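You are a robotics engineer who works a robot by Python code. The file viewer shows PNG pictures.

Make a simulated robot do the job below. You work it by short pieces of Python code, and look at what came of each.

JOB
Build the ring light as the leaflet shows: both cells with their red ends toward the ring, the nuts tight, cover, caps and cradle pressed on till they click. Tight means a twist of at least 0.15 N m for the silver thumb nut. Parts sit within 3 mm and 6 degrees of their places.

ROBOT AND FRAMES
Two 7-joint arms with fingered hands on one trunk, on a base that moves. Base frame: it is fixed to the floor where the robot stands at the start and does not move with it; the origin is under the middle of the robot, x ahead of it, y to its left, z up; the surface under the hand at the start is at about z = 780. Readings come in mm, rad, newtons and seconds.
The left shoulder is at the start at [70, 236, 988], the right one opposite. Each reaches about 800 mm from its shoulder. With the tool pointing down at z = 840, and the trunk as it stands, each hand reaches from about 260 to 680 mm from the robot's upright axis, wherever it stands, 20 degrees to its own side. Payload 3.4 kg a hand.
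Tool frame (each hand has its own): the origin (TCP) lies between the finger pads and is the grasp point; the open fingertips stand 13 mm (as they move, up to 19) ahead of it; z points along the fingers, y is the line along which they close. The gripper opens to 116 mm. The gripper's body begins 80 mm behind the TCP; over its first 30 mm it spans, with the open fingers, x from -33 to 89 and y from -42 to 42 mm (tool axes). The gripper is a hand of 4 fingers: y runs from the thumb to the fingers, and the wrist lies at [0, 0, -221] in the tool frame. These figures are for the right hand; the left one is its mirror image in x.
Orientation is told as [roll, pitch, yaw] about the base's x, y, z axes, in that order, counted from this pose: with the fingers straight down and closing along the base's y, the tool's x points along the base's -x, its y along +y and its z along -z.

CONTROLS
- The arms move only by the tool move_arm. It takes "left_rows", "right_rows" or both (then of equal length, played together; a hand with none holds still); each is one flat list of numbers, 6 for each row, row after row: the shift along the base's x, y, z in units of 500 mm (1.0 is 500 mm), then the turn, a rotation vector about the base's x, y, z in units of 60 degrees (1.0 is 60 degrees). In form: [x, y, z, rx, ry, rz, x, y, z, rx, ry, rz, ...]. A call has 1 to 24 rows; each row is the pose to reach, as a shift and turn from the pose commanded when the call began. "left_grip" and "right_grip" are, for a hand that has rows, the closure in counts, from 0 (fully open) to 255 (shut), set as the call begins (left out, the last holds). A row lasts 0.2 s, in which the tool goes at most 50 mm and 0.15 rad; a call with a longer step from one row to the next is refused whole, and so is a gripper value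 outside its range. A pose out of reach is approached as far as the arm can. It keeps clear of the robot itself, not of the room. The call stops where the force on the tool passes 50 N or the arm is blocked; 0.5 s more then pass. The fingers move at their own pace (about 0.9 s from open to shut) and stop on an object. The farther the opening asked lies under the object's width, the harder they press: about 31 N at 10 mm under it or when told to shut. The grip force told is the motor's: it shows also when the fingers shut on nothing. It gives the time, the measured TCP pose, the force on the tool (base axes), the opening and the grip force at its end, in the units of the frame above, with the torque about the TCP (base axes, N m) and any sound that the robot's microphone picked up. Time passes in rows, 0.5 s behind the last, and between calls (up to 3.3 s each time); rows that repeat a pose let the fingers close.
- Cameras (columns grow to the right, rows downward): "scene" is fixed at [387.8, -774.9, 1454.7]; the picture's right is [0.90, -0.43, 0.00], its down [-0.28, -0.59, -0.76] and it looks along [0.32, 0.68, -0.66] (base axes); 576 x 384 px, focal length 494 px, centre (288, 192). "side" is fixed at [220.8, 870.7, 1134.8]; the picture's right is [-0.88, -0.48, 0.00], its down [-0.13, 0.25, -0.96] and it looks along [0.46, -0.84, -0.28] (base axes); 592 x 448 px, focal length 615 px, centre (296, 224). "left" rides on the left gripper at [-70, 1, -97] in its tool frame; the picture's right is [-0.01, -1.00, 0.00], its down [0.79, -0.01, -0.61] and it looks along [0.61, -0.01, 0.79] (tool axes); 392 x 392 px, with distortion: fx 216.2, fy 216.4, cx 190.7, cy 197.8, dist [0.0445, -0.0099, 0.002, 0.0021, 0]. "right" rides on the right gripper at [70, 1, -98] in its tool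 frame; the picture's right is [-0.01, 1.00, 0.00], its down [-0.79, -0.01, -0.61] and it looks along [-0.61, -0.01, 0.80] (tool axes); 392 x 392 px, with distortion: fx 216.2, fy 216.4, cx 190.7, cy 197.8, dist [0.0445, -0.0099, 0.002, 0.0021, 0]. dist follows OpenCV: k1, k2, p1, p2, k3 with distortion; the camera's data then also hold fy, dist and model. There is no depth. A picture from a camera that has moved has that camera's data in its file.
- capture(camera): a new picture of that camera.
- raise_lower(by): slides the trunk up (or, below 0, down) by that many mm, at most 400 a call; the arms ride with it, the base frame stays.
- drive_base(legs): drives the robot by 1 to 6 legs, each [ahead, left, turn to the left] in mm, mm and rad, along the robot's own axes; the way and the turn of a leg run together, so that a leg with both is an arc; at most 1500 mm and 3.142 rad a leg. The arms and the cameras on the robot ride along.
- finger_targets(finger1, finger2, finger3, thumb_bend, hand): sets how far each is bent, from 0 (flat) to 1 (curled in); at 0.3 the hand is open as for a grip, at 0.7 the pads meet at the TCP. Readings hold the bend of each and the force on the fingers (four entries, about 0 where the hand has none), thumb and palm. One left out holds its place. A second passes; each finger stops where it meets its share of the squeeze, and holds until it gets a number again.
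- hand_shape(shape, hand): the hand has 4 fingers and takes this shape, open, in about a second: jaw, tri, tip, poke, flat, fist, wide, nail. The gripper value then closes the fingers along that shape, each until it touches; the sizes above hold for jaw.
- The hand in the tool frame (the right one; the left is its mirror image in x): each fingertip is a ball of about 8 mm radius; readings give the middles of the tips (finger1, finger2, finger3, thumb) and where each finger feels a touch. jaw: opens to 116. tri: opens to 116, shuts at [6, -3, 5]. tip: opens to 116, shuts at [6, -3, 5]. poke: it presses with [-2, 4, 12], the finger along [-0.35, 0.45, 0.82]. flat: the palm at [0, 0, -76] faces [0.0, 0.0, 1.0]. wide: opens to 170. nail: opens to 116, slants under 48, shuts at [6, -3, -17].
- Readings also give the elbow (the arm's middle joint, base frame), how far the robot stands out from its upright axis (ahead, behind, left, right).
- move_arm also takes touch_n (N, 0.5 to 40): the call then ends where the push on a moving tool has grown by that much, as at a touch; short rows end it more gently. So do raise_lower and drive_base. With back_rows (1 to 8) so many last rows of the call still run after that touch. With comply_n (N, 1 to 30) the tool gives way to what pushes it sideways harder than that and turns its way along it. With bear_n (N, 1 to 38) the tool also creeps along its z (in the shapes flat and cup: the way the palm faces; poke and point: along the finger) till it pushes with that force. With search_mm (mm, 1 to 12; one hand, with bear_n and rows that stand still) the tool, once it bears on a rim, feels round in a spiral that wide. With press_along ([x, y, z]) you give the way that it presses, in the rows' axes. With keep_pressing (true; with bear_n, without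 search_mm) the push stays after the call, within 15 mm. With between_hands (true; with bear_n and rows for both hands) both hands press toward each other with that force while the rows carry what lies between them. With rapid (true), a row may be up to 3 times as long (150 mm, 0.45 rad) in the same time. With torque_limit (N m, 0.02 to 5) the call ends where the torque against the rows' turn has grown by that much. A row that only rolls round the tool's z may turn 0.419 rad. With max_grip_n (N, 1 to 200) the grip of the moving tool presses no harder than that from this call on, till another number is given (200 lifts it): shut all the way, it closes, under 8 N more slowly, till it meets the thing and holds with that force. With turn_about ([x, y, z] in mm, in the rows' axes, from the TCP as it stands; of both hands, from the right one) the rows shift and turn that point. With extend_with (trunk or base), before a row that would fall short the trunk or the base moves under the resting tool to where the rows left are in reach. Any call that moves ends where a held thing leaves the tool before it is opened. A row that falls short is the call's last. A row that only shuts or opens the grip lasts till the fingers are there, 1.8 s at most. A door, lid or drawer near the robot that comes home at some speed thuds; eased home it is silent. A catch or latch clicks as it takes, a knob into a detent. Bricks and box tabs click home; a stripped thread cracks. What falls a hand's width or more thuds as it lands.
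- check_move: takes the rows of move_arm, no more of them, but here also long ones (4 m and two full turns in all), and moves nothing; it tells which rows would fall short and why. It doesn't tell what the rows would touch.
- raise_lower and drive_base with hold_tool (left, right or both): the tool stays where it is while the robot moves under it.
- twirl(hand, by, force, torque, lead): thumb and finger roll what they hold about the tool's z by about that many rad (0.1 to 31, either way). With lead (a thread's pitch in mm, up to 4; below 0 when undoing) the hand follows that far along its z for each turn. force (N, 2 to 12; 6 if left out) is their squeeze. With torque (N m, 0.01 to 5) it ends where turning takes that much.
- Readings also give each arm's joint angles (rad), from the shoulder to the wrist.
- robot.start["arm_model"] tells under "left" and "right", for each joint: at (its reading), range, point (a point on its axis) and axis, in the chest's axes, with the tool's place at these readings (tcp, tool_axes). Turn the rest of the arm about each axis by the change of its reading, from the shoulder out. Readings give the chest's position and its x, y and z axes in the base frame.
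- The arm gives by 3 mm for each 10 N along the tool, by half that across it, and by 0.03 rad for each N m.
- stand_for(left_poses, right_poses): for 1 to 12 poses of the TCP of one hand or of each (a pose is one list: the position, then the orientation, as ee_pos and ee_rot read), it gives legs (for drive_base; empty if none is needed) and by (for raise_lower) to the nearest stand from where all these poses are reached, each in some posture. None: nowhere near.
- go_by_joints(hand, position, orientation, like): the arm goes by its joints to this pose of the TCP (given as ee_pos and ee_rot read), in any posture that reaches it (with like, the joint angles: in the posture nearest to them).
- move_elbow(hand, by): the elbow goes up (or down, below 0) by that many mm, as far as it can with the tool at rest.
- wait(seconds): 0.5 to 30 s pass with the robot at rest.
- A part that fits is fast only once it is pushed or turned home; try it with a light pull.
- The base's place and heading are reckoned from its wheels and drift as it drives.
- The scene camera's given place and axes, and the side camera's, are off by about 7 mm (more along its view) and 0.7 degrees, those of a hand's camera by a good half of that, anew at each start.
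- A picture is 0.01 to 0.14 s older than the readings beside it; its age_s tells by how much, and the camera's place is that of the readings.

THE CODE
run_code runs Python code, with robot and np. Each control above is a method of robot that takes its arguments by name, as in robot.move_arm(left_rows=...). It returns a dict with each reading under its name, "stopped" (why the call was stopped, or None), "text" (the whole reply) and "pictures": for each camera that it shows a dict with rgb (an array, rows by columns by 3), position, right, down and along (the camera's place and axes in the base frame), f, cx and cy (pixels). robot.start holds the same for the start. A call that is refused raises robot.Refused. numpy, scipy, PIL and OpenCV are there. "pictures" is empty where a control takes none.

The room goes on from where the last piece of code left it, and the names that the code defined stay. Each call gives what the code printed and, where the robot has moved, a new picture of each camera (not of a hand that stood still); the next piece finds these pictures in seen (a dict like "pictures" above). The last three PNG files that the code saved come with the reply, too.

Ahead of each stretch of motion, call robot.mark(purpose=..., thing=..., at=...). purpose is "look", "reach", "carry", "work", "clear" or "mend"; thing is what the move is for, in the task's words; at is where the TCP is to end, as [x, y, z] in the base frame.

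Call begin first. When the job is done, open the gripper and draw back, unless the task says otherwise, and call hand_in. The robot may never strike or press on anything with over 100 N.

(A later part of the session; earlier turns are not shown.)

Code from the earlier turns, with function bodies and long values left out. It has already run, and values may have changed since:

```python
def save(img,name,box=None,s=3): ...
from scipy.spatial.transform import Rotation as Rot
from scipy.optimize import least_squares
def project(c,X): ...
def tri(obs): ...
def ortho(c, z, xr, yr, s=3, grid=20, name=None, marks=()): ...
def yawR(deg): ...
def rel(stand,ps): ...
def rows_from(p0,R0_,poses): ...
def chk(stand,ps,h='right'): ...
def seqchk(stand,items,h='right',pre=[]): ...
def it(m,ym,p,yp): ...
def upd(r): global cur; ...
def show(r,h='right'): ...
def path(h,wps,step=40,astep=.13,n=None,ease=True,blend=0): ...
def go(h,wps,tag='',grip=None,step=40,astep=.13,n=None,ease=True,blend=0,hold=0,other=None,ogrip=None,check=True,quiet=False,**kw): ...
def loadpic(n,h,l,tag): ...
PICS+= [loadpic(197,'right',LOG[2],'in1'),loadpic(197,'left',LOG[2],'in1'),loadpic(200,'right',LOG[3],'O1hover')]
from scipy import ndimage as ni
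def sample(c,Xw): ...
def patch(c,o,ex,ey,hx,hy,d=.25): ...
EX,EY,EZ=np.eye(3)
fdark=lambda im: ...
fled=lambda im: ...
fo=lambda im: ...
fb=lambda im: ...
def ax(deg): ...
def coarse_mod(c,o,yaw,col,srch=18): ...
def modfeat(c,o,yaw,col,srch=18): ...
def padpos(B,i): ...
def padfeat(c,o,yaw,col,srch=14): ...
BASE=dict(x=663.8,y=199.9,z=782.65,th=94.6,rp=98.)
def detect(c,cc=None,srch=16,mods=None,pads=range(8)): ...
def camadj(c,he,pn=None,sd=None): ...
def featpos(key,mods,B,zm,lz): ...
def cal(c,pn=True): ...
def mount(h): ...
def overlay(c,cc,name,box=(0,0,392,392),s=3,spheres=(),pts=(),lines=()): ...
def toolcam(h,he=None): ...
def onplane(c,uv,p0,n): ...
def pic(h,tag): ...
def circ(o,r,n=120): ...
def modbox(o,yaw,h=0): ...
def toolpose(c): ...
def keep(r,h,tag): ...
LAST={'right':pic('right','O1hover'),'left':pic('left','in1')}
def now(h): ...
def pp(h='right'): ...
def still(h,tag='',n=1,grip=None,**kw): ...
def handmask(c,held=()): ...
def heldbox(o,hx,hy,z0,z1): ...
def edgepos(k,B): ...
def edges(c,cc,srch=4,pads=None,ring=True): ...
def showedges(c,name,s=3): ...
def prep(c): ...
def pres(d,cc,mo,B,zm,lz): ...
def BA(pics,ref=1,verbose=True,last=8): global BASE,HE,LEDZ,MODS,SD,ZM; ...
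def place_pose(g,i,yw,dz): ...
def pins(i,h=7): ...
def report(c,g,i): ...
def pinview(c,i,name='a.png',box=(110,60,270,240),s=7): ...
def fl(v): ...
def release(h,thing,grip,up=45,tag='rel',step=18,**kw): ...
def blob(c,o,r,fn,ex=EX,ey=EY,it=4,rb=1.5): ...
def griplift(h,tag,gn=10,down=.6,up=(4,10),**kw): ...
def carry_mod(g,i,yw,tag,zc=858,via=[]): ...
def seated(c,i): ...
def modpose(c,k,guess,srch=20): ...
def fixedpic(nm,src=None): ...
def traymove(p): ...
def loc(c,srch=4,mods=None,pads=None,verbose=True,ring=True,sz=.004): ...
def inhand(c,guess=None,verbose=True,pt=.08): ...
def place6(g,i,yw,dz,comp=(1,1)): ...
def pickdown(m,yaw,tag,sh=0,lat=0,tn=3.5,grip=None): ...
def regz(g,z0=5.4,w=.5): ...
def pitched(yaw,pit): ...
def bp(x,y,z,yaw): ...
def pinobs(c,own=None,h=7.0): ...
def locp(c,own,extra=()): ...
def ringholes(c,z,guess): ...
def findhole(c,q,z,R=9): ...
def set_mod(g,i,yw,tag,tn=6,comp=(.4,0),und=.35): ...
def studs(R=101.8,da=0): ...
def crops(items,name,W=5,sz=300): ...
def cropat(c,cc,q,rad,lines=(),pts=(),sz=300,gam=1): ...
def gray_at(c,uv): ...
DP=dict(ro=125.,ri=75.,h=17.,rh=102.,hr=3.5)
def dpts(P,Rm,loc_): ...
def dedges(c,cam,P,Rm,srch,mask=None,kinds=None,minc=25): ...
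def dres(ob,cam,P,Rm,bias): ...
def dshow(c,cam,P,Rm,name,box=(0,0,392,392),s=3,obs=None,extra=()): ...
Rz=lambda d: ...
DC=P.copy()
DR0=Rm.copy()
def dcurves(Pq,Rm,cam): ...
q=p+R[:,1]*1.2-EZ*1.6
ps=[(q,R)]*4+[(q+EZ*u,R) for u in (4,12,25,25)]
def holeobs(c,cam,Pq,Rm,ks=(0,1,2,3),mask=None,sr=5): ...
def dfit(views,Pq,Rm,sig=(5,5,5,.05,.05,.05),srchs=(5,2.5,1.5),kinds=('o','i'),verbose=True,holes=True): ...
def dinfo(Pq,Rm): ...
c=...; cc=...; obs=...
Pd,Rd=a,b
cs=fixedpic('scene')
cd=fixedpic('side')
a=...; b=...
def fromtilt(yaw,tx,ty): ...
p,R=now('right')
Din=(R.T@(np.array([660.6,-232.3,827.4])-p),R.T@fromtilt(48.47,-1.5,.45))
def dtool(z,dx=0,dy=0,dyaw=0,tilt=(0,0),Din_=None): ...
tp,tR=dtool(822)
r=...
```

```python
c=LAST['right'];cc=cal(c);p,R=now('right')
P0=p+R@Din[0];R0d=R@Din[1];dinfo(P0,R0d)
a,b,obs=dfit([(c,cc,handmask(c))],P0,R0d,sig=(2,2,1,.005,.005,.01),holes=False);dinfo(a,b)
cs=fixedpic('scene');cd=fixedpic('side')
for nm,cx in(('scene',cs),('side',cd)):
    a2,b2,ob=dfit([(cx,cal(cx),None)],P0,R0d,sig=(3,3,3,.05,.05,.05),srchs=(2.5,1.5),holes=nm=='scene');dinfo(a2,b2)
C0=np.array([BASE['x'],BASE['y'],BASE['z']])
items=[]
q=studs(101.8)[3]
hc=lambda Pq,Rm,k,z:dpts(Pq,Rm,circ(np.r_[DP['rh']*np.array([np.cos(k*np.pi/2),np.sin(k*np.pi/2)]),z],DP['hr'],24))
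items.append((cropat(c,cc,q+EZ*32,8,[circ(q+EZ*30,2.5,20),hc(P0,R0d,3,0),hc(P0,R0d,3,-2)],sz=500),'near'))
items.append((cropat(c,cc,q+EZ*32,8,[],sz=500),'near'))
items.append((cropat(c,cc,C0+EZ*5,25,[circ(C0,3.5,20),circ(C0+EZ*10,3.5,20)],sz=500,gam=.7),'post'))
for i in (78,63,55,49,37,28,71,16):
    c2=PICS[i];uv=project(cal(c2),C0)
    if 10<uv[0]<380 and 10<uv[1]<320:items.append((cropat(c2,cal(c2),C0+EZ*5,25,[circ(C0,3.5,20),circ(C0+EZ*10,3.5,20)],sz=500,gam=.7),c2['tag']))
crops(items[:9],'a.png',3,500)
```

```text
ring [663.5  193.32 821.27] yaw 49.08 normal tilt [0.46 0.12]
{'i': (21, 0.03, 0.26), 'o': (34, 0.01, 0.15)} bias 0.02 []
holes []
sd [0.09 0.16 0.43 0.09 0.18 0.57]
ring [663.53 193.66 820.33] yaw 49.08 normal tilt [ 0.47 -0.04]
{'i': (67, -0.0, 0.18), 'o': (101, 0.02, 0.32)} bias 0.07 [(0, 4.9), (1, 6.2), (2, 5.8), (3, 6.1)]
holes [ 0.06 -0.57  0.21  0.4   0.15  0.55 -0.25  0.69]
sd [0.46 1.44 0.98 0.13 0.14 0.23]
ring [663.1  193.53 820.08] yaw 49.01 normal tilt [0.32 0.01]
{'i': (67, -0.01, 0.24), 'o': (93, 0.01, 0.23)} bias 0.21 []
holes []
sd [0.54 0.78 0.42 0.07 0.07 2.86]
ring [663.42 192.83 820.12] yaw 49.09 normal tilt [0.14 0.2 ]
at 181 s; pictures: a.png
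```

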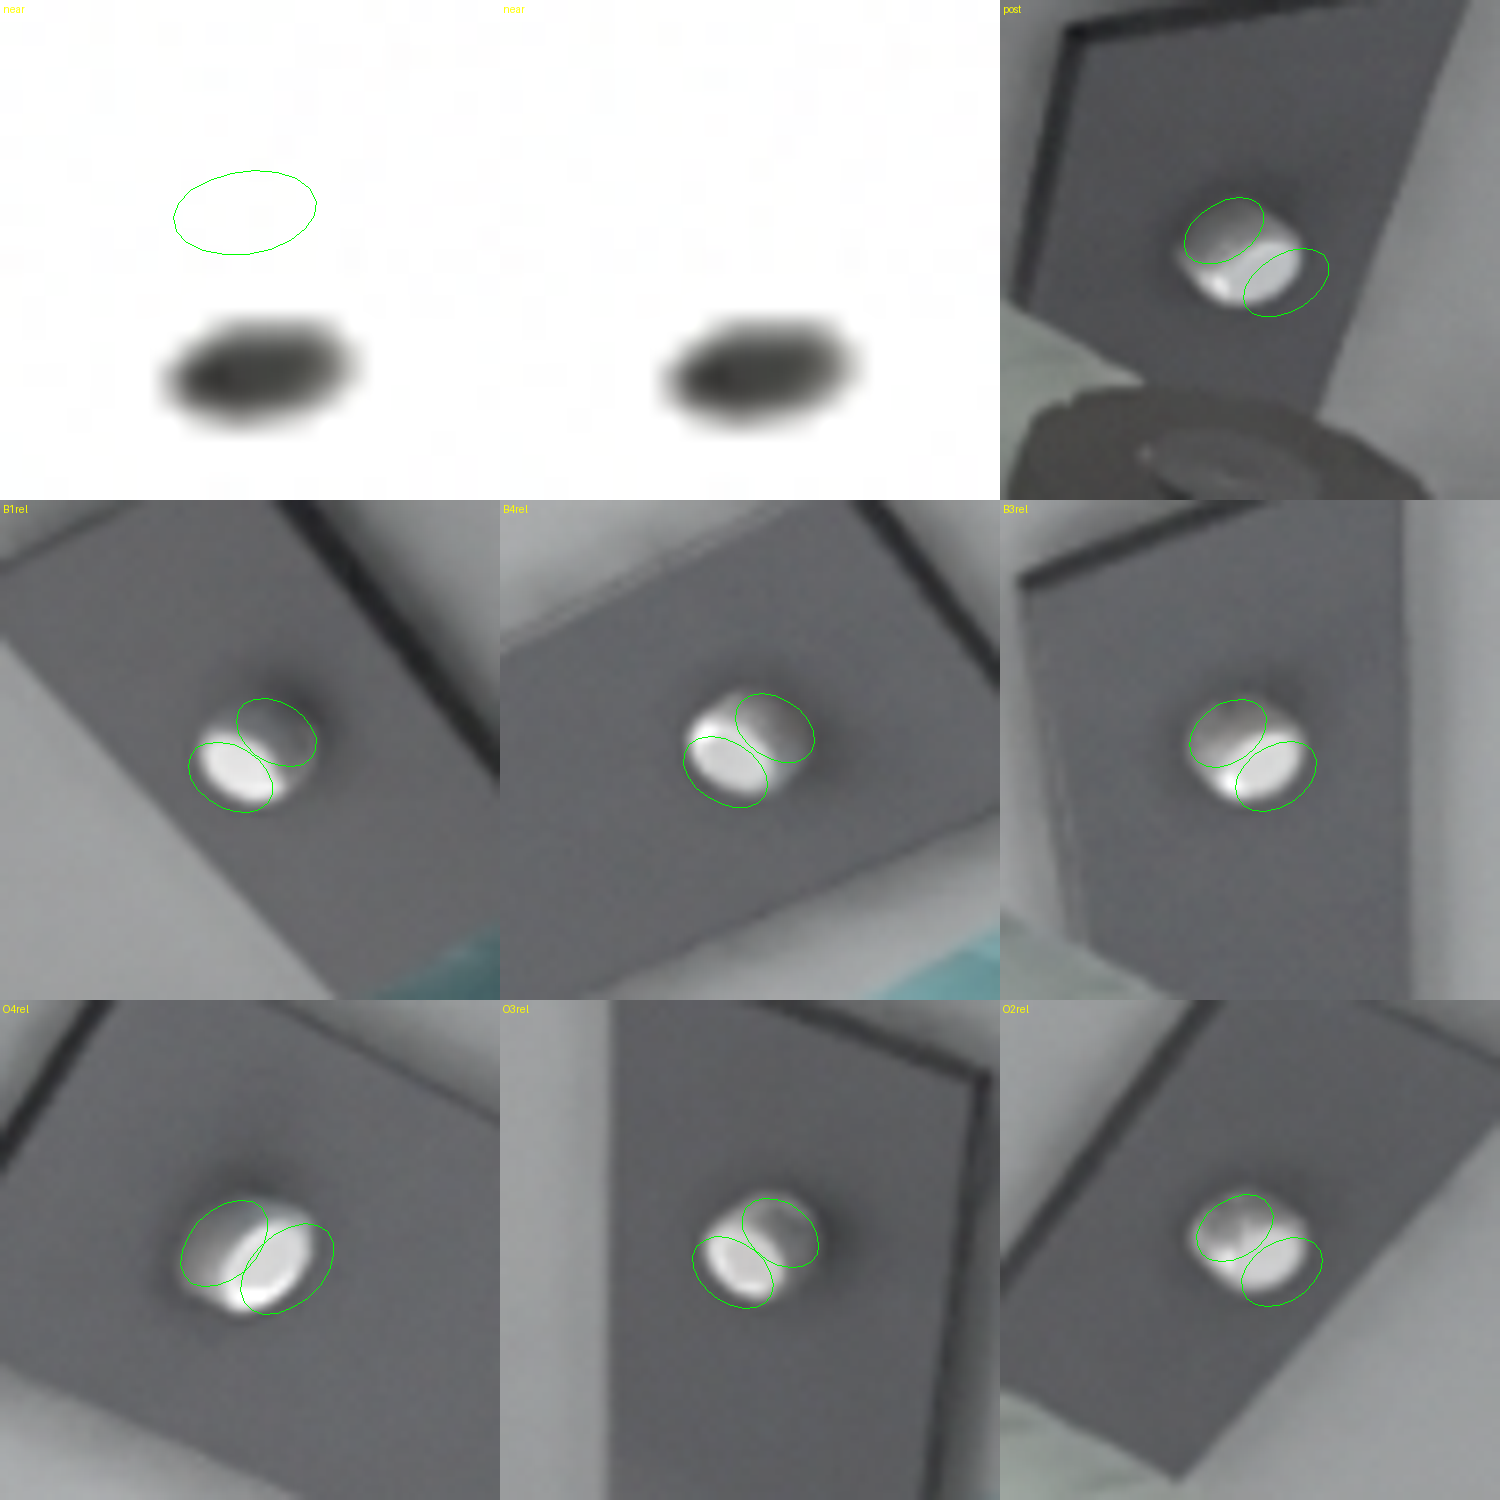

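```python
items=[]
q=studs(101.9)[2]
cyl=lambda o,r,z0,z1:[circ(o+EZ*z0,r,24),circ(o+EZ*z1,r,24)]
items.append((cropat(c,cc,q+EZ*32,7,[circ(q+EZ*30,2.0,20),circ(q+EZ*28.5,3,20)],sz=500),'stud'))
items.append((cropat(c,cc,q+EZ*32,7,[hc(a,b,3,0),hc(a,b,3,-2)],sz=500),'hole'))
items.append((cropat(c,cc,q+EZ*32,7,[],sz=500,gam=.6),'near'))
for i in (-1,78,63,55,49,37):
    c2=PICS[i];items.append((cropat(c2,cal(c2),C0+EZ*5,12,cyl(C0,4.8,0,6)+[circ(C0+EZ*7,3.8,24)],sz=500,gam=.7),c2['tag']))
crops(items[:9],'a.png',3,500)
items=[]
for k,i in ((0,13),(0,77),(1,35),(1,62),(2,53),(2,48)):
    q2=studs(101.9)[k];c2=PICS[i];items.append((cropat(c2,cal(c2),q2+EZ*26,8,[circ(q2+EZ*30,2.0,20),circ(q2+EZ*28.5,3,20)],sz=500),c2['tag']))
crops(items,'b.png',3,500)
```

```text
at 181 s; pictures: a.png, b.png
```

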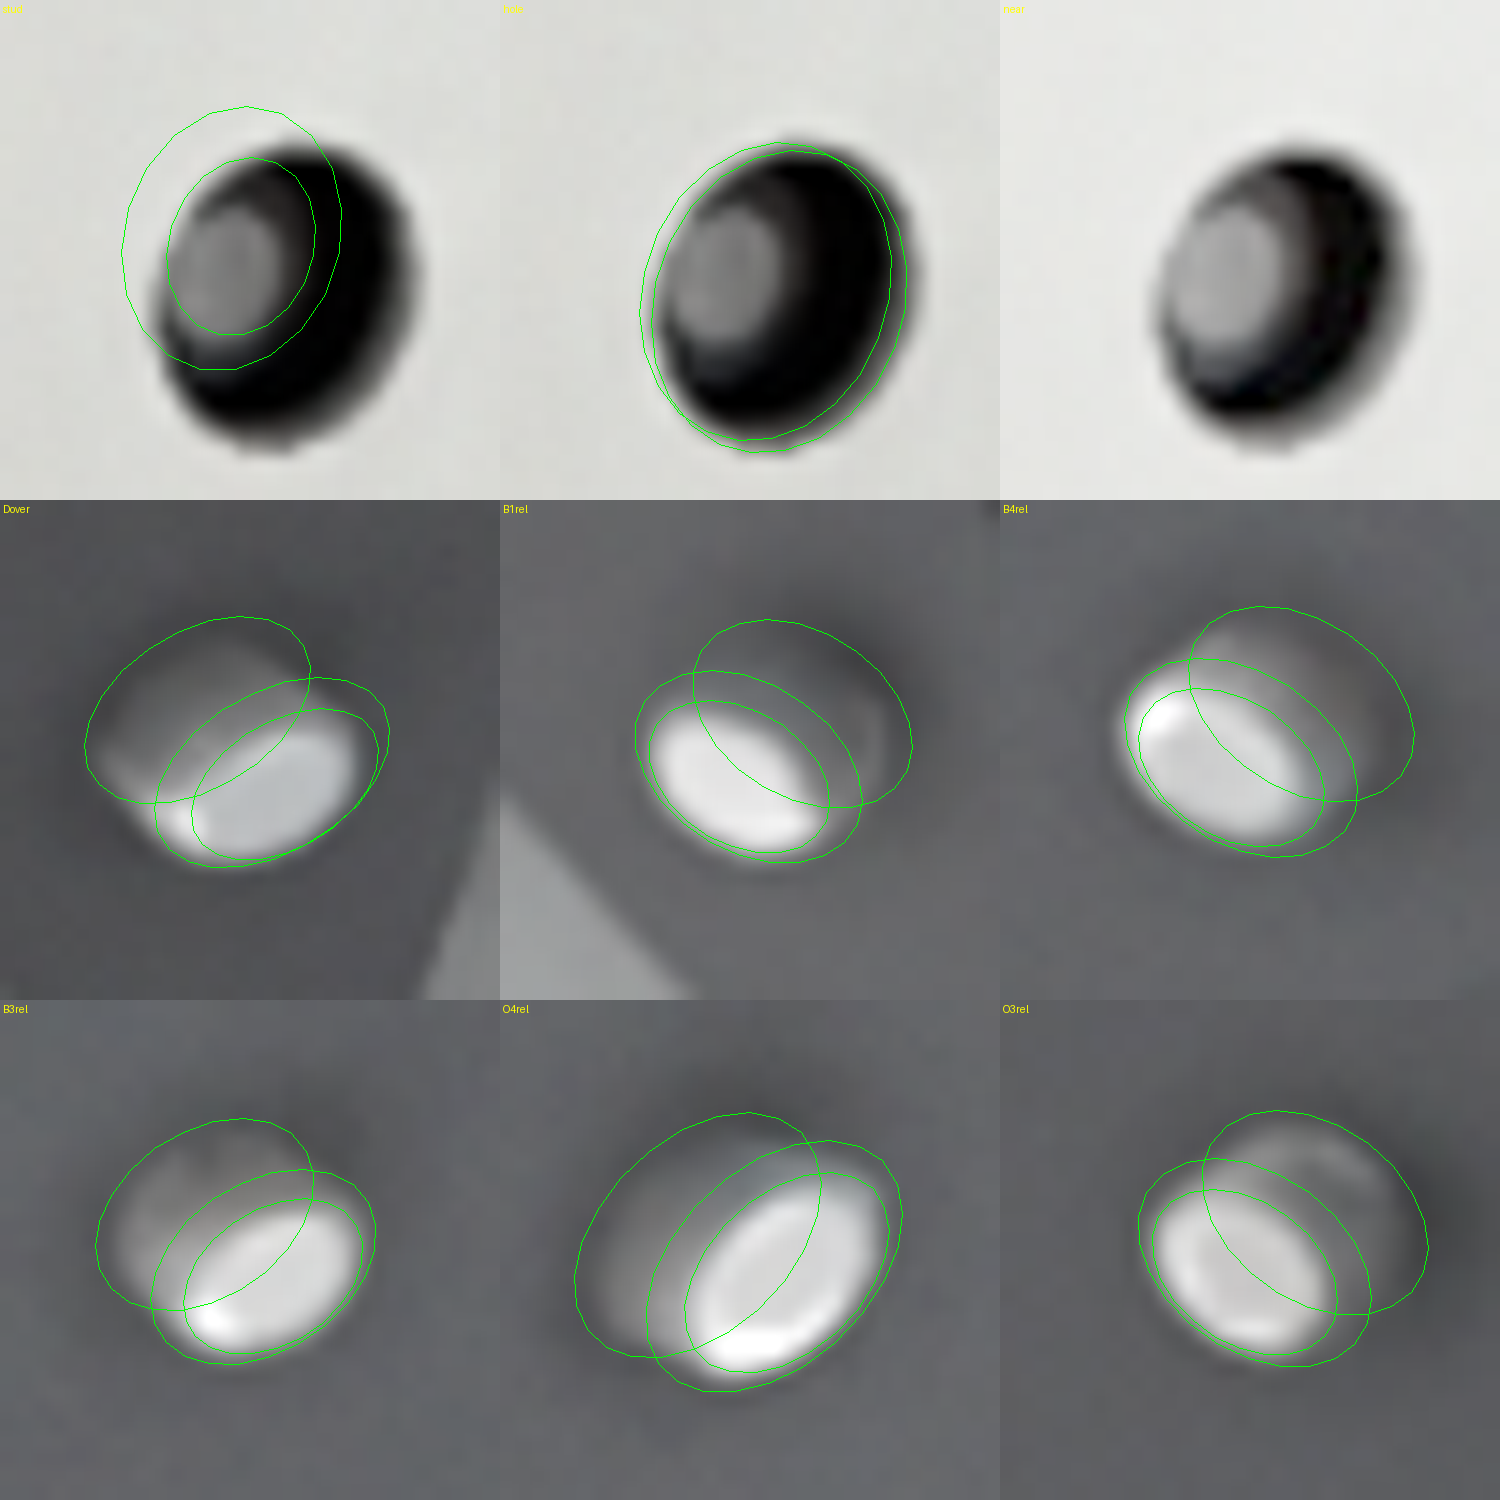

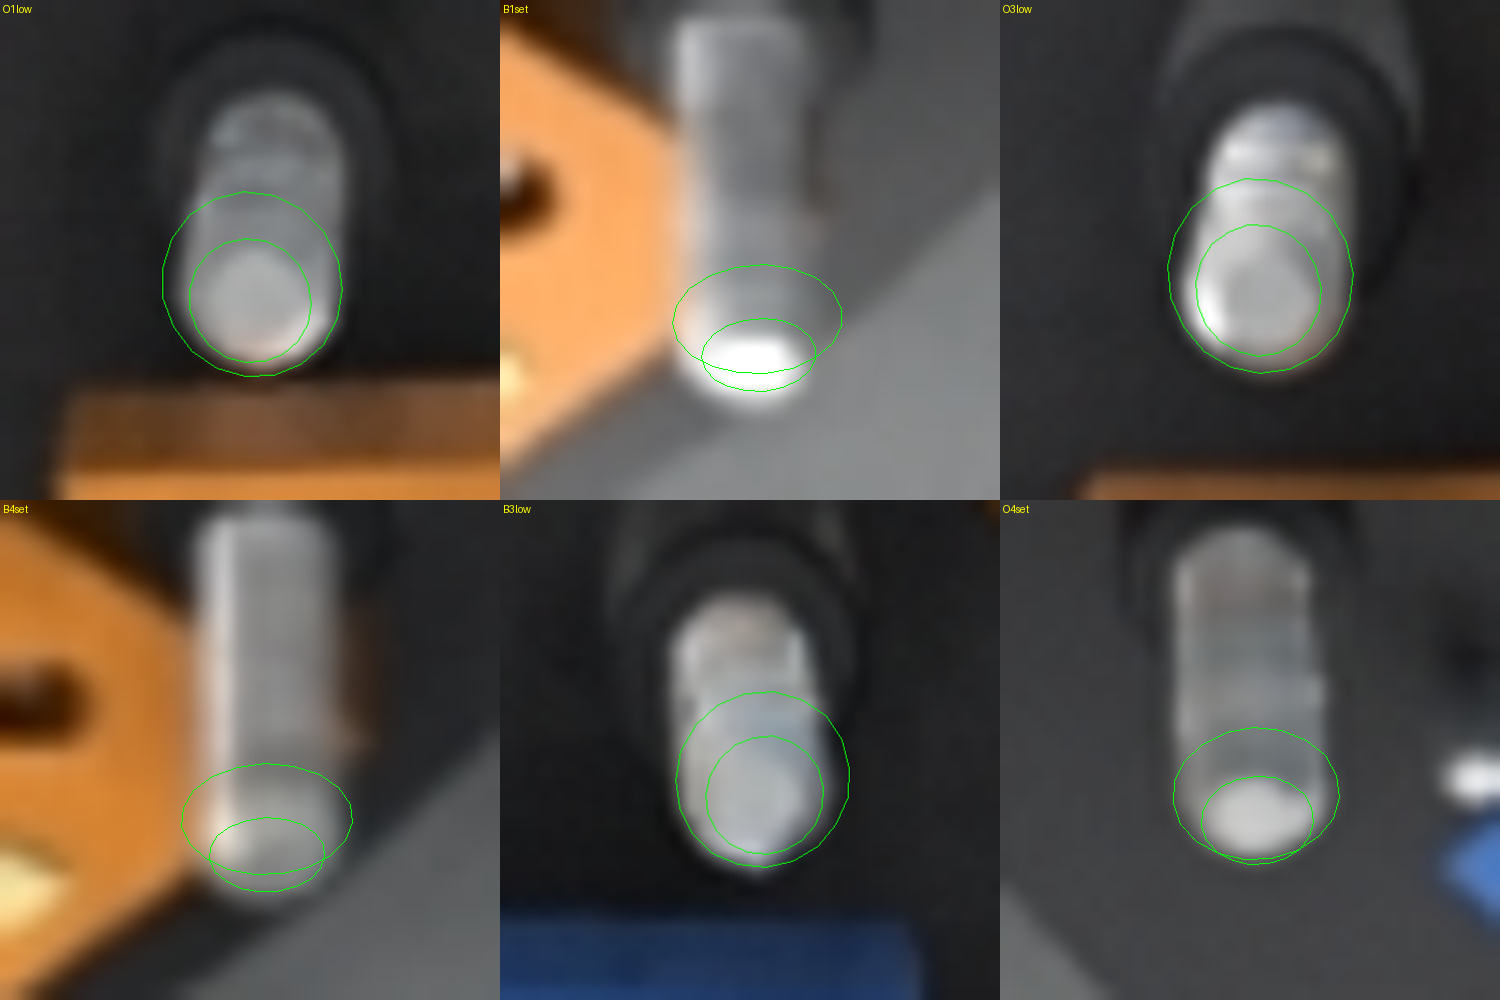

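```python
p,R=now('right');Rn=Rz(.3)@R;q=p+[.4,-.05,0]
robot.mark(purpose='carry',thing='diffuser ring',at=fl(q-EZ*18.3))
r=go('right',[(q-EZ*1,Rn),(q-EZ*21,Rn)],'Dset',step=2.5,astep=.004,ease=False,touch_n=4)
c=LAST['right'];cc=cal(c);p,R=now('right');pp()
P0=p+R@Din[0];R0d=R@Din[1];dinfo(P0,R0d)
cs=fixedpic('scene');cd=fixedpic('side')
for nm,cx in(('scene',cs),('side',cd)):
    a2,b2,ob=dfit([(cx,cal(cx),None)],P0,R0d,sig=(3,3,3,.05,.05,.05),srchs=(2.5,1.5),holes=False,verbose=False);dinfo(a2,b2)
save(cd['rgb'],'a.png',(130,220,350,360),5)
```

```text
t 183.5 stopped None | pos [758.5, 187.4, 800.7] rot [ 1.49 -0.23 87.2 ] F [1.3, -0.3, 2.7] M [0.02, -0.19, -0.02] gap 44.4 grip 28.1
{'right_touch': [[20.5, 26.3, 4.4], [-20.0, 26.6, 3.9], [-17.2, -25.4, 3.6], [18.2, -24.2, 4.1]], "right joints allow a turn about the tool's z of": [1.745, -4.189]}
est [762.07 186.73 797.93] [ 1.41 -0.43 87.26]
ring [663.38 191.27 802.9 ] yaw 49.58 normal tilt [0.19 0.06]
ring [662.45 193.15 802.19] yaw 49.69 normal tilt [ 0.02 -0.14]
ring [661.99 192.93 803.17] yaw 49.58 normal tilt [0.22 0.11]
at 184 s; pictures: scene, right, side, a.png
```

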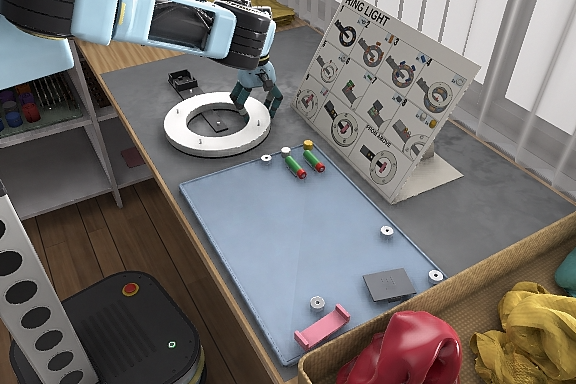

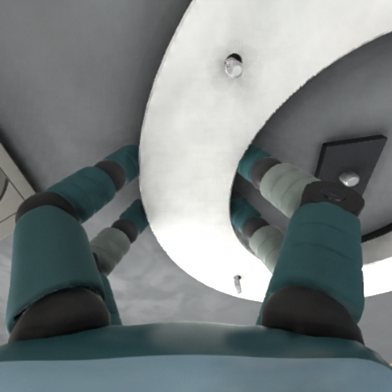

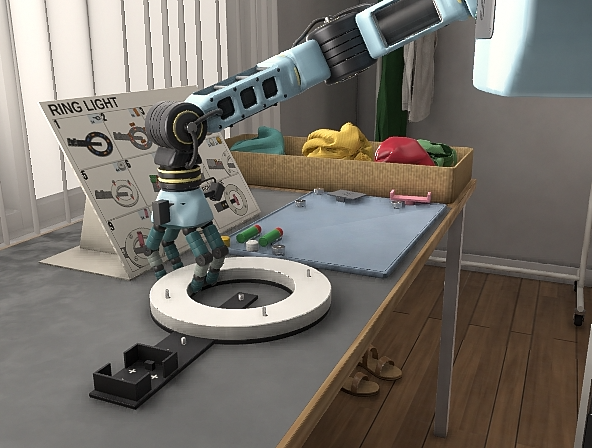

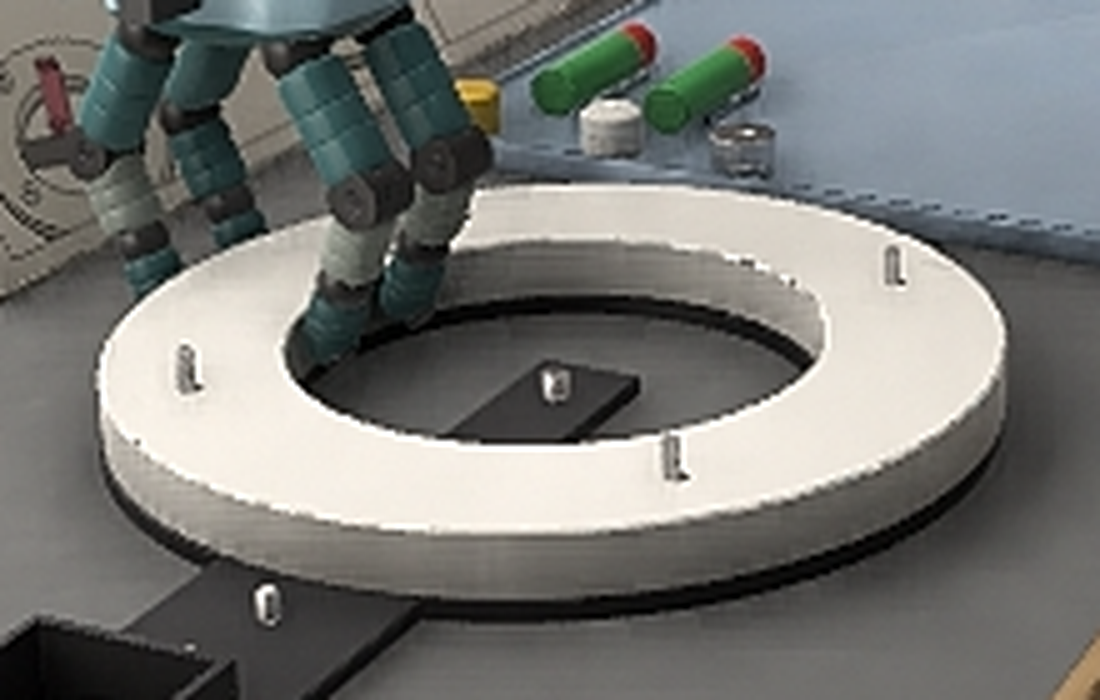

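```python
release('right','diffuser ring',122,55,'Drel')
c=LAST['right'];cc=cal(c);p,R=now('right');pp()
P0=np.array([BASE['x'],BASE['y'],802.]);R0d=Rz(BASE['th']-45)
a,b,obs=dfit([(c,cc,handmask(c))],P0,R0d,sig=(3,3,1,.005,.005,.01),holes=False);dinfo(a,b)
cs=fixedpic('scene');cd=fixedpic('side')
for nm,cx in(('scene',cs),('side',cd)):
    a2,b2,ob=dfit([(cx,cal(cx),None)],P0,R0d,sig=(3,3,3,.05,.05,.05),srchs=(2.5,1.5),holes=False,verbose=False);dinfo(a2,b2)
ortho(cal(cs),799,(640,860),(-100,60),5,20,'a.png')
ortho(cc,799,(640,860),(-40,200),4,20,'b.png');
```

```text
t 185.9 stopped None | pos [760.2, 188.1, 852.7] rot [ 1.78 -0.23 87.15] F [0.1, 0.0, 0.5] M [0.0, -0.02, 0.02] gap 60.6 grip 0.2
est [761.55 186.62 852.78] [ 1.65 -0.29 87.18]
{'i': (42, 0.01, 0.2), 'o': (47, -0.0, 0.14)} bias 0.09 []
holes []
sd [0.07 0.1  0.47 0.14 0.23 0.57]
ring [662.39 191.69 802.53] yaw 49.35 normal tilt [-0.09 -0.07]
ring [662.54 193.27 801.72] yaw 49.36 normal tilt [ 0.03 -0.17]
ring [662.15 192.73 802.53] yaw 49.35 normal tilt [-0.03  0.04]
at 186 s; pictures: scene, right, side, a.png, b.png
```

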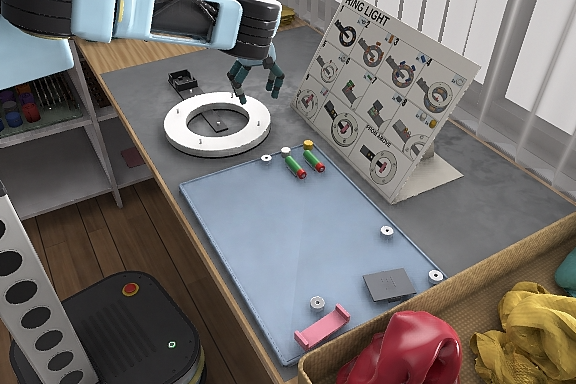

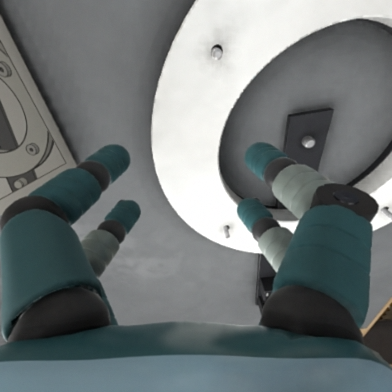

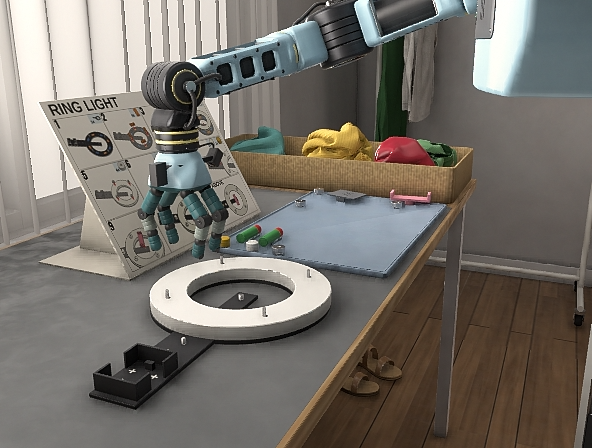

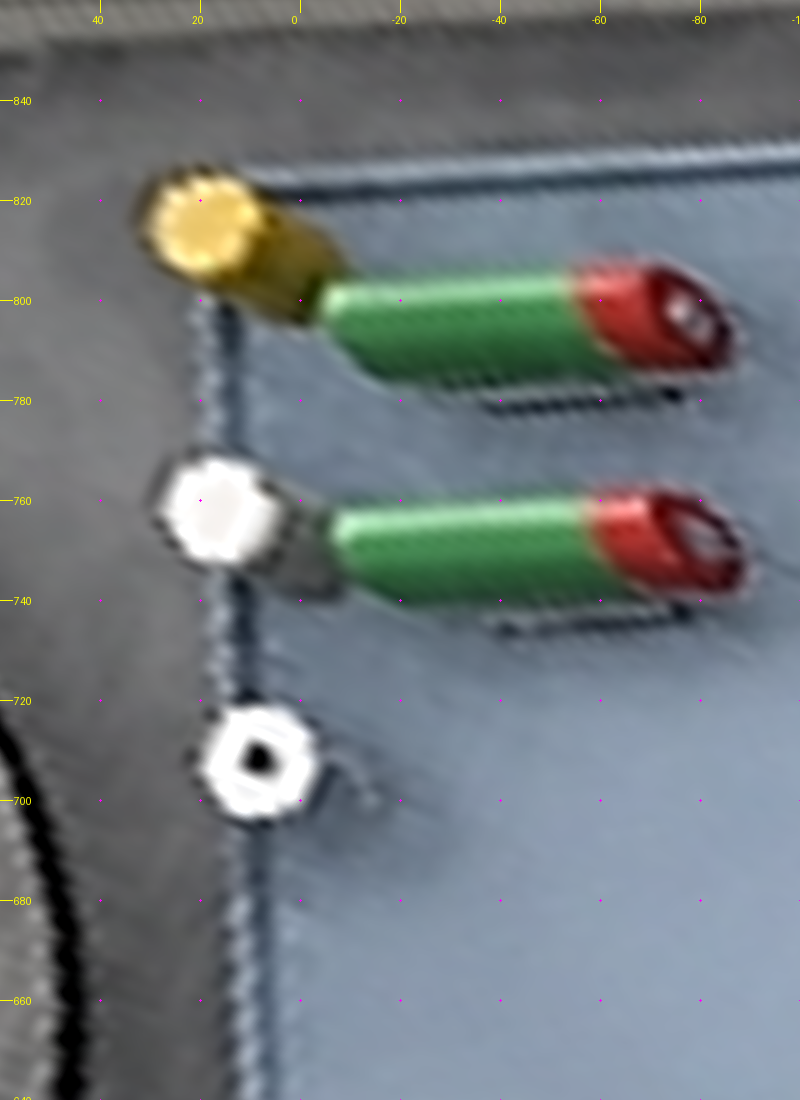

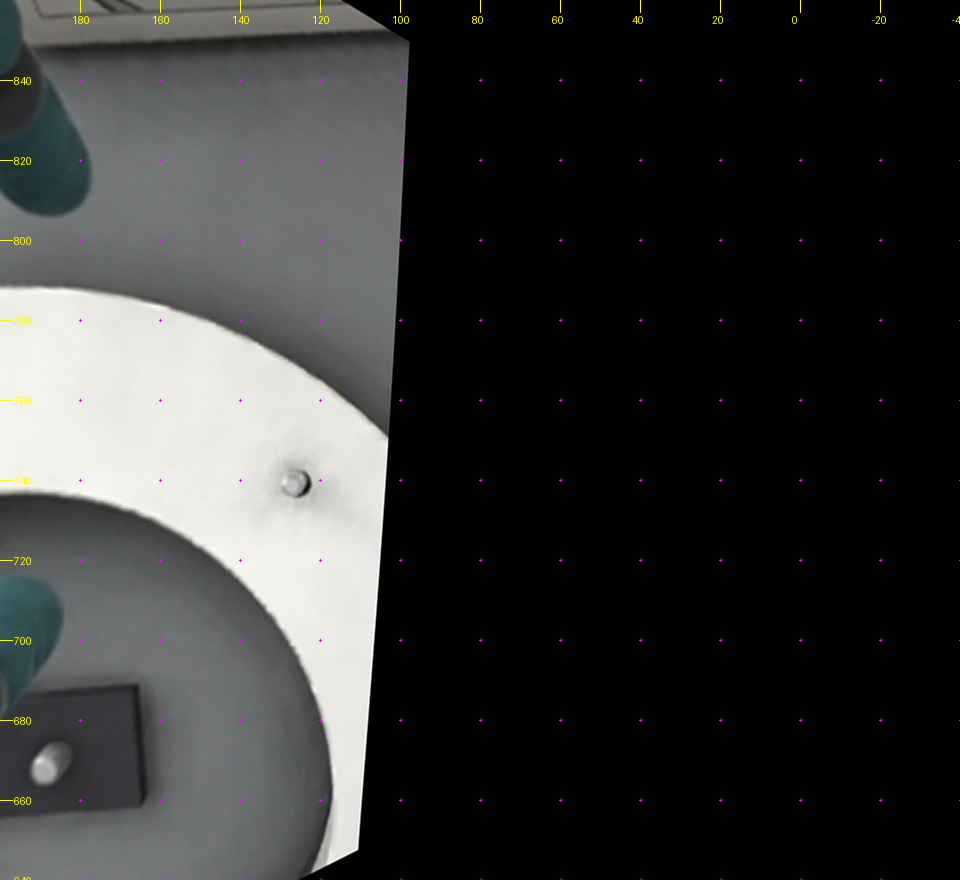

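```python
ZN=799.3
def tcp_for(q,yaw,off=(19,0,0)):
    R=yawR(yaw);return np.array(q,float)-R@np.array(off,float)
n1=findhole(cal(cs),np.array([708.,8]),ZN,R=5);print(n1)
tp=tcp_for([n1[0],n1[1],828],86)
robot.mark(purpose='reach',thing='silver thumb nut',at=fl(tp-EZ*26.5))
r=go('right',[(tp+[5,20,20],86),(tp,86)],'N1pre',grip=186,blend=.6,step=42)
pp();c=LAST['right'];cc=cal(c)
cropat(c,cc,n1,22,[circ(n1,11.5,24),circ(n1,3,24),circ(n1-EZ*12,11.5,24)],sz=900).save('a.png')
```

```text
[707.75   7.62 799.3 ]
t 187.7 stopped None | pos [706.8, 27.7, 827.6] rot [ 0.06 -0.23 85.89] F [0.1, -0.4, -0.3] M [-0.04, -0.01, -0.02] gap 30.3 grip 0.1
{"right joints allow a turn about the tool's z of": [1.745, -4.363]}
est [707.33  26.61 827.19] [ 0.01 -0.32 85.87]
at 188 s; pictures: scene, right, side, a.png
```

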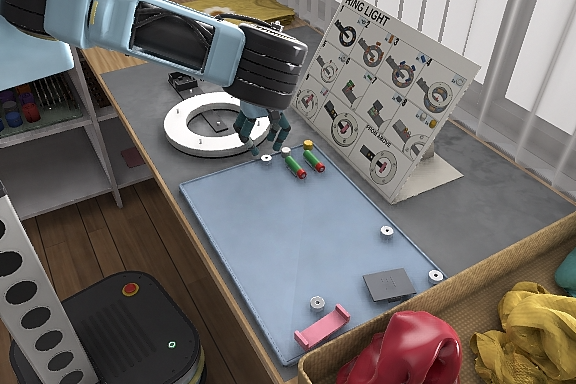

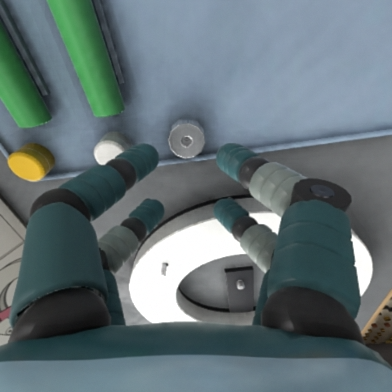

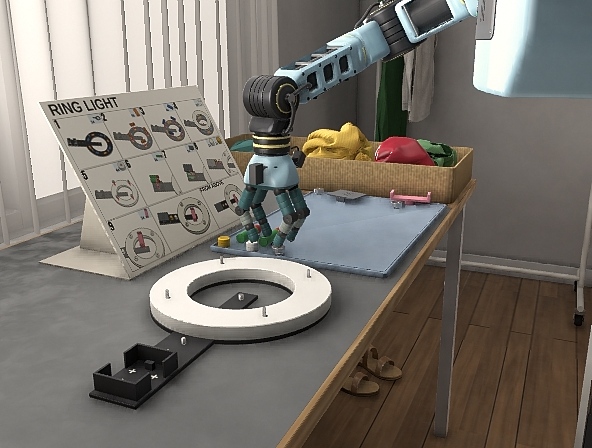

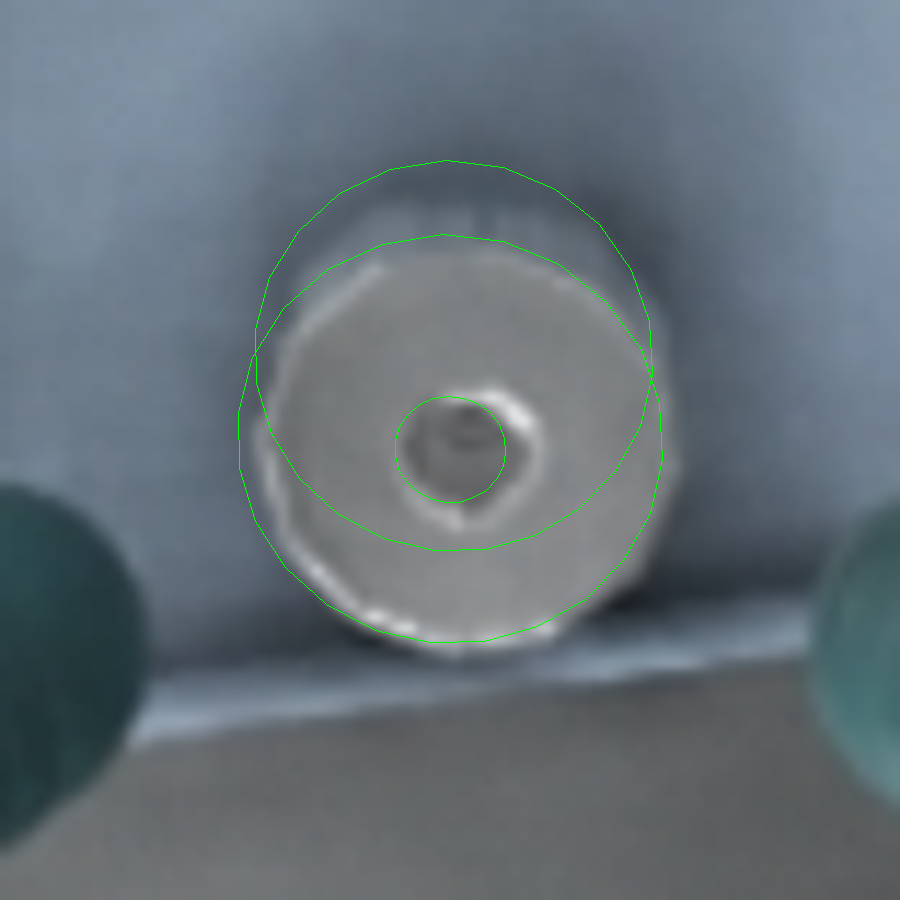

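```python
def circfit(c,cam,q,radii,sr=3,ex=EX,ey=EY,arc=None,mask=None,st=.1):
    g=np.asarray(c['rgb']).astype(np.float32);t=np.radians(np.arange(0,360,6))
    gs=[ni.spline_filter(g[...,k]) for k in range(3)]
    E=np.cos(t)[:,None]*ex+np.sin(t)[:,None]*ey
    def score(o):
        s=0
        for r,w in radii:
            a=project(cam,o+E*(r-.5));b=project(cam,o+E*(r+.5))
            d=np.sqrt(sum((ni.map_coordinates(x,[a[:,1],a[:,0]],prefilter=False,mode='nearest')-ni.map_coordinates(x,[b[:,1],b[:,0]],prefilter=False,mode='nearest'))**2 for x in gs))
            ok=np.ones(len(t),bool) if mask is None else ~mask[np.clip(a[:,1].astype(int),0,391),np.clip(a[:,0].astype(int),0,391)]
            s+=w*np.sqrt(d[ok]).mean()
        return s
    o=np.array(q,float)
    for rng,stp in((sr,.5),(.5,st)):
        v=np.arange(-rng,rng+1e-6,stp);S=np.array([[score(o+ex*a+ey*b) for b in v] for a in v]);i,j=np.unravel_index(S.argmax(),S.shape);o=o+ex*v[i]+ey*v[j]
    return o,S.max()
for r_ in (10.8,11.1,11.4,11.7): print(r_,circfit(c,cc,n1,[(r_,1)]))
for r_ in (2.7,3,3.3,3.6): print(r_,circfit(c,cc,n1,[(r_,1)]))
n1h,_=circfit(c,cc,n1,[(11.3,1)])
X,res=tri([(cc,project(cc,n1h)),(cal(cs),project(cal(cs),n1))]);print(X,res)
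nm=lambda q,h=12:[circ(q,11.3,24),circ(q,3,24),circ(q-EZ*h,11.3,24)]
it=[(cropat(c,cc,n1h,20,nm(n1h),sz=500),'hand'),(cropat(cd,cal(cd),n1h,25,nm(n1h),sz=500),'side'),(cropat(cd,cal(cd),n1h,25,[],sz=500),'side')]
n2=findhole(cal(cs),np.array([821.,-285]),ZN,R=5);print(n2)
for tg in('Dpre','Ddown','Dlift'):
    c2=[x for x in PICS if x['tag']==tg][0];o,_=circfit(c2,cal(c2),n2,[(11.3,1),(3,.5)]);print(o);it.append((cropat(c2,cal(c2),o,20,nm(o),sz=500,gam=.8),tg))
crops(it,'a.png',3,500)
```

```text
10.8 (array([707.25,   8.82, 799.3 ]), np.float64(7.304370434640758))
11.1 (array([707.05,   8.22, 799.3 ]), np.float64(7.832232818986437))
11.4 (array([706.95,   8.22, 799.3 ]), np.float64(8.699459134679385))
11.7 (array([706.75,   8.12, 799.3 ]), np.float64(7.816929677534459))
2.7 (array([706.45,   8.02, 799.3 ]), np.float64(8.327534357885986))
3 (array([707.05,   8.02, 799.3 ]), np.float64(9.120013048854771))
3.3 (array([707.05,   8.12, 799.3 ]), np.float64(8.314675327151344))
3.6 (array([706.75,   7.52, 799.3 ]), np.float64(7.896692983037625))
[707.37   7.95 799.31] [array([-0.71, -0.36]), array([-0.22, -0.04])]
[ 818.96 -286.34  799.3 ]
[ 819.56 -285.94  799.3 ]
[ 819.26 -286.54  799.3 ]
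[ 818.66 -285.74  799.3 ]
at 188 s; pictures: a.png
```

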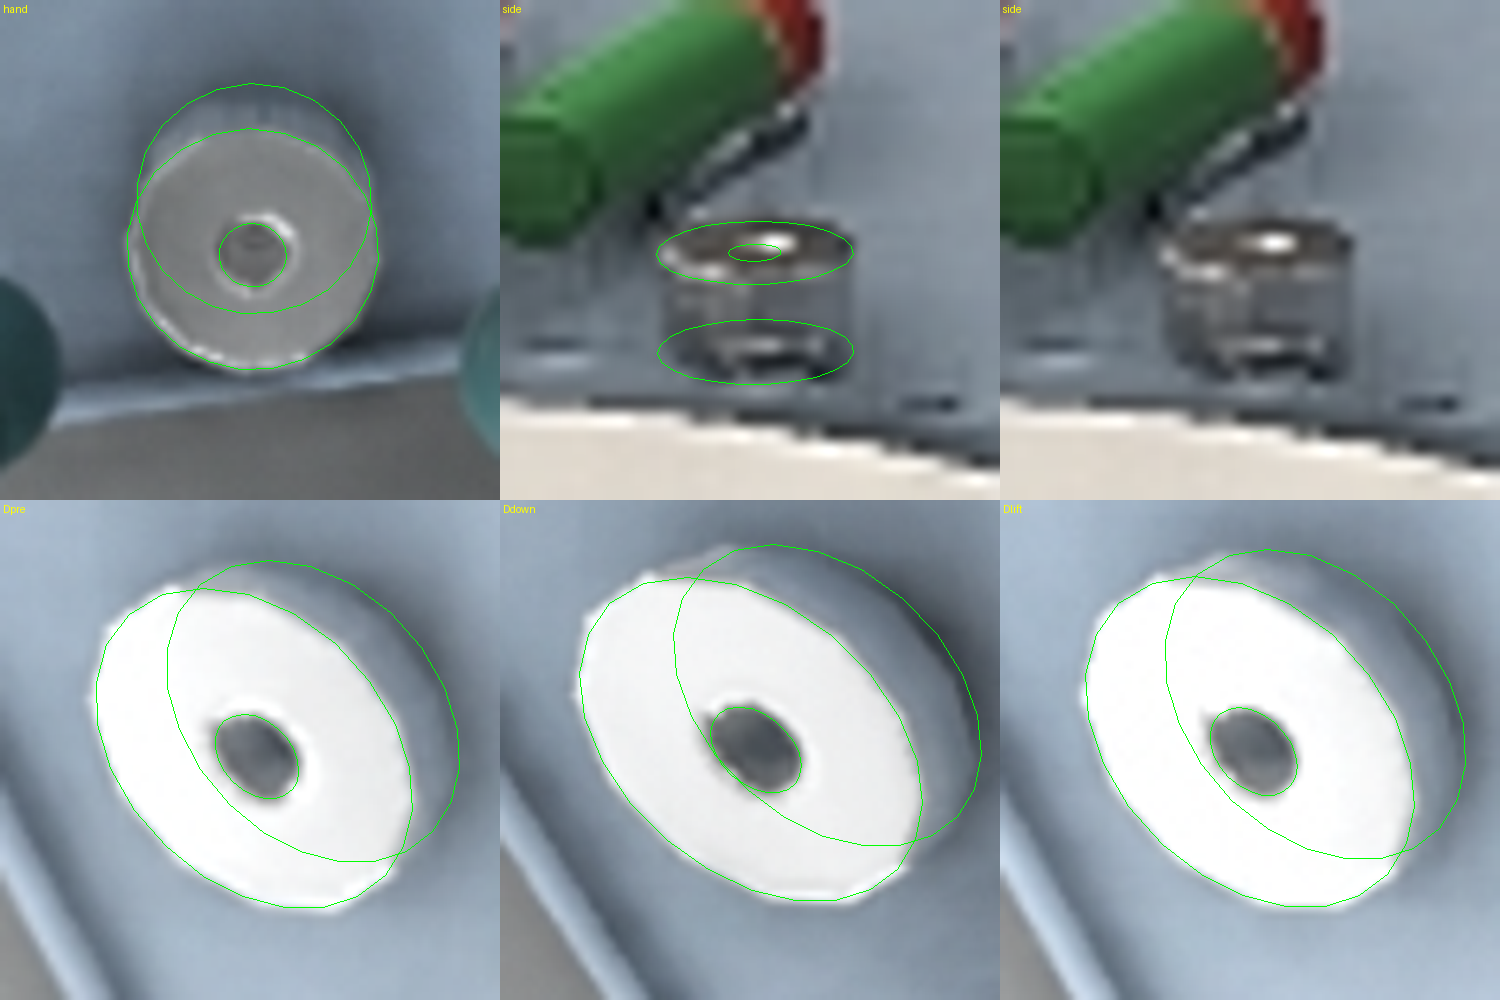

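```python
def nutin(c,guess=(19,0,1.5),show_=True,name='a.png',extra=()):
    p,R=toolpose(c);cc=cal(c);o,s=circfit(c,cc,p+R@np.array(guess,float),[(11.35,1),(3,.6)],sr=3,ex=R[:,0],ey=R[:,1],mask=handmask(c))
    t=R.T@(o-p);print('nut in tool',t,'world',o)
    if show_:cropat(c,cc,o,26,[dpts(o,R,circ([0,0,0],11.35,24)),dpts(o,R,circ([0,0,0],3,24))]+list(extra),sz=800).save(name)
    return t
n1=np.array([707.,8.1,ZN]);YN=96
tp=tcp_for([n1[0],n1[1],801.],YN)
r=go('right',[(tp+EZ*14,YN),(tp+EZ*7,YN),(tp,YN)],'N1down',step=5,astep=.07,ease=False,touch_n=3)
pp();c=LAST['right'];p,R=now('right');t=nutin(c,R.T@(n1-p))
```

```text
t 189.8 stopped None | pos [706.0, 27.4, 801.6] rot [ 0.06  0.17 96.09] F [-0.4, -0.4, 0.1] M [-0.01, 0.0, -0.04] gap 30.4 grip 0.2
{'right_touch': [None, None, None, [14.3, -25.9, 13.6]], "right joints allow a turn about the tool's z of": [1.92, -4.189]}
est [705.41  27.3  800.73] [ 0.07  0.14 96.18]
nut in tool [19.86  0.19  1.47] world [707.36   7.54 799.3 ]
at 190 s; pictures: scene, right, side, a.png
```

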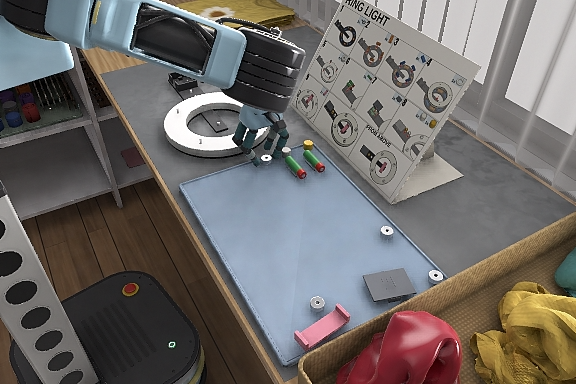

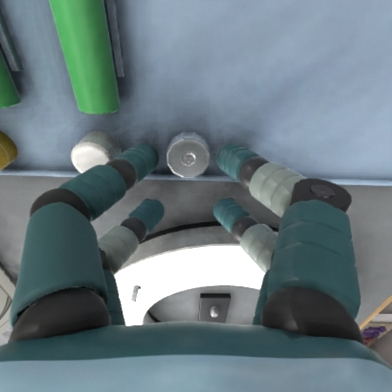

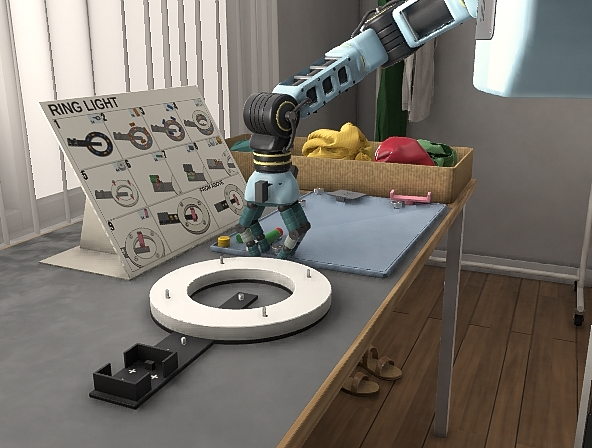

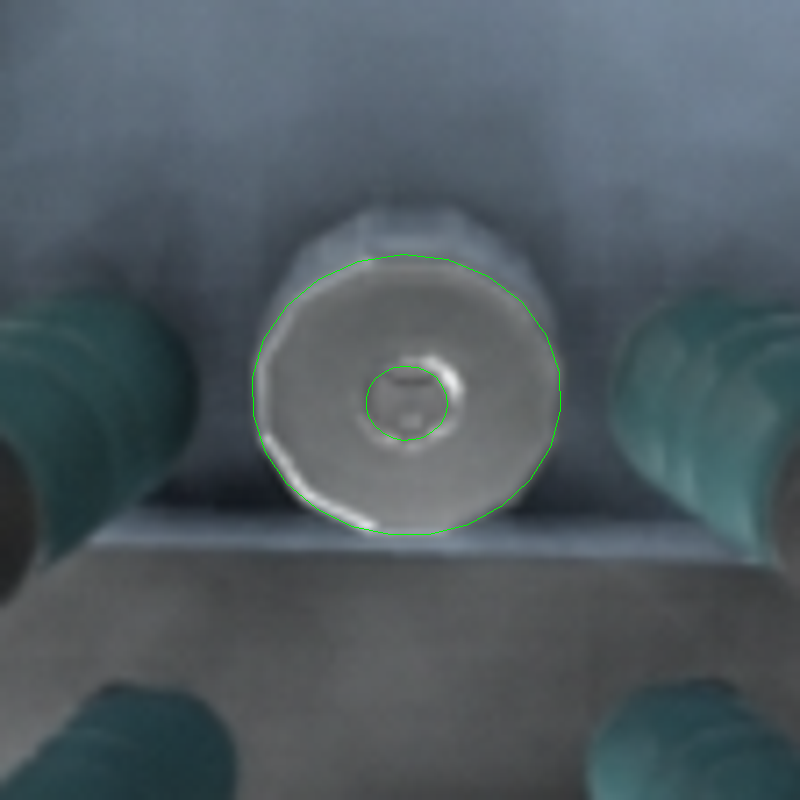

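```python
def nutgrip(t,tag,gn=12,dz=0,up=(4,12,25)):
    p,R=now('right');q=p+R@np.array([t[0]-19,t[1],0])*[1,1,0]+EZ*dz
    robot.mark(purpose='carry',thing='silver thumb nut',at=fl(q+EZ*up[-1]))
    ps=[(q,R)]*3+[(q+EZ*u,R) for u in up]
    r=upd(robot.move_arm(right_rows=rows_from(p,R,ps),right_grip=255,max_grip_n=gn));keep(r,'right',tag);show(r,'right');print(r['right_fingertips'],r.get('right_touch'),r['right_finger forces'])
    return nutin(LAST['right'],(19,0,1.7))
t=nutgrip(t,'N1lift',dz=.3)
```

```text
t 192.0 stopped None | pos [705.1, 26.8, 826.7] rot [-0.06  0.06 96.09] F [-0.4, -1.2, -0.3] M [0.01, -0.02, 0.02] gap 12.1 grip 12.2
[[18.9, 17.6, 3.6], [-18.8, 5.6, 4.3], [-19.9, -4.9, 4.4], [19.0, -14.8, 3.4]] [[18.9, 13.0, 3.9], None, None, [19.0, -10.4, 3.5]] [11.1, 0.0, 0.1, 0.1, 11.2, 0.0]
nut in tool [19.9  1.1  1.7] world [707.29   6.1  825.37]
at 192 s; pictures: scene, right, side, a.png
```

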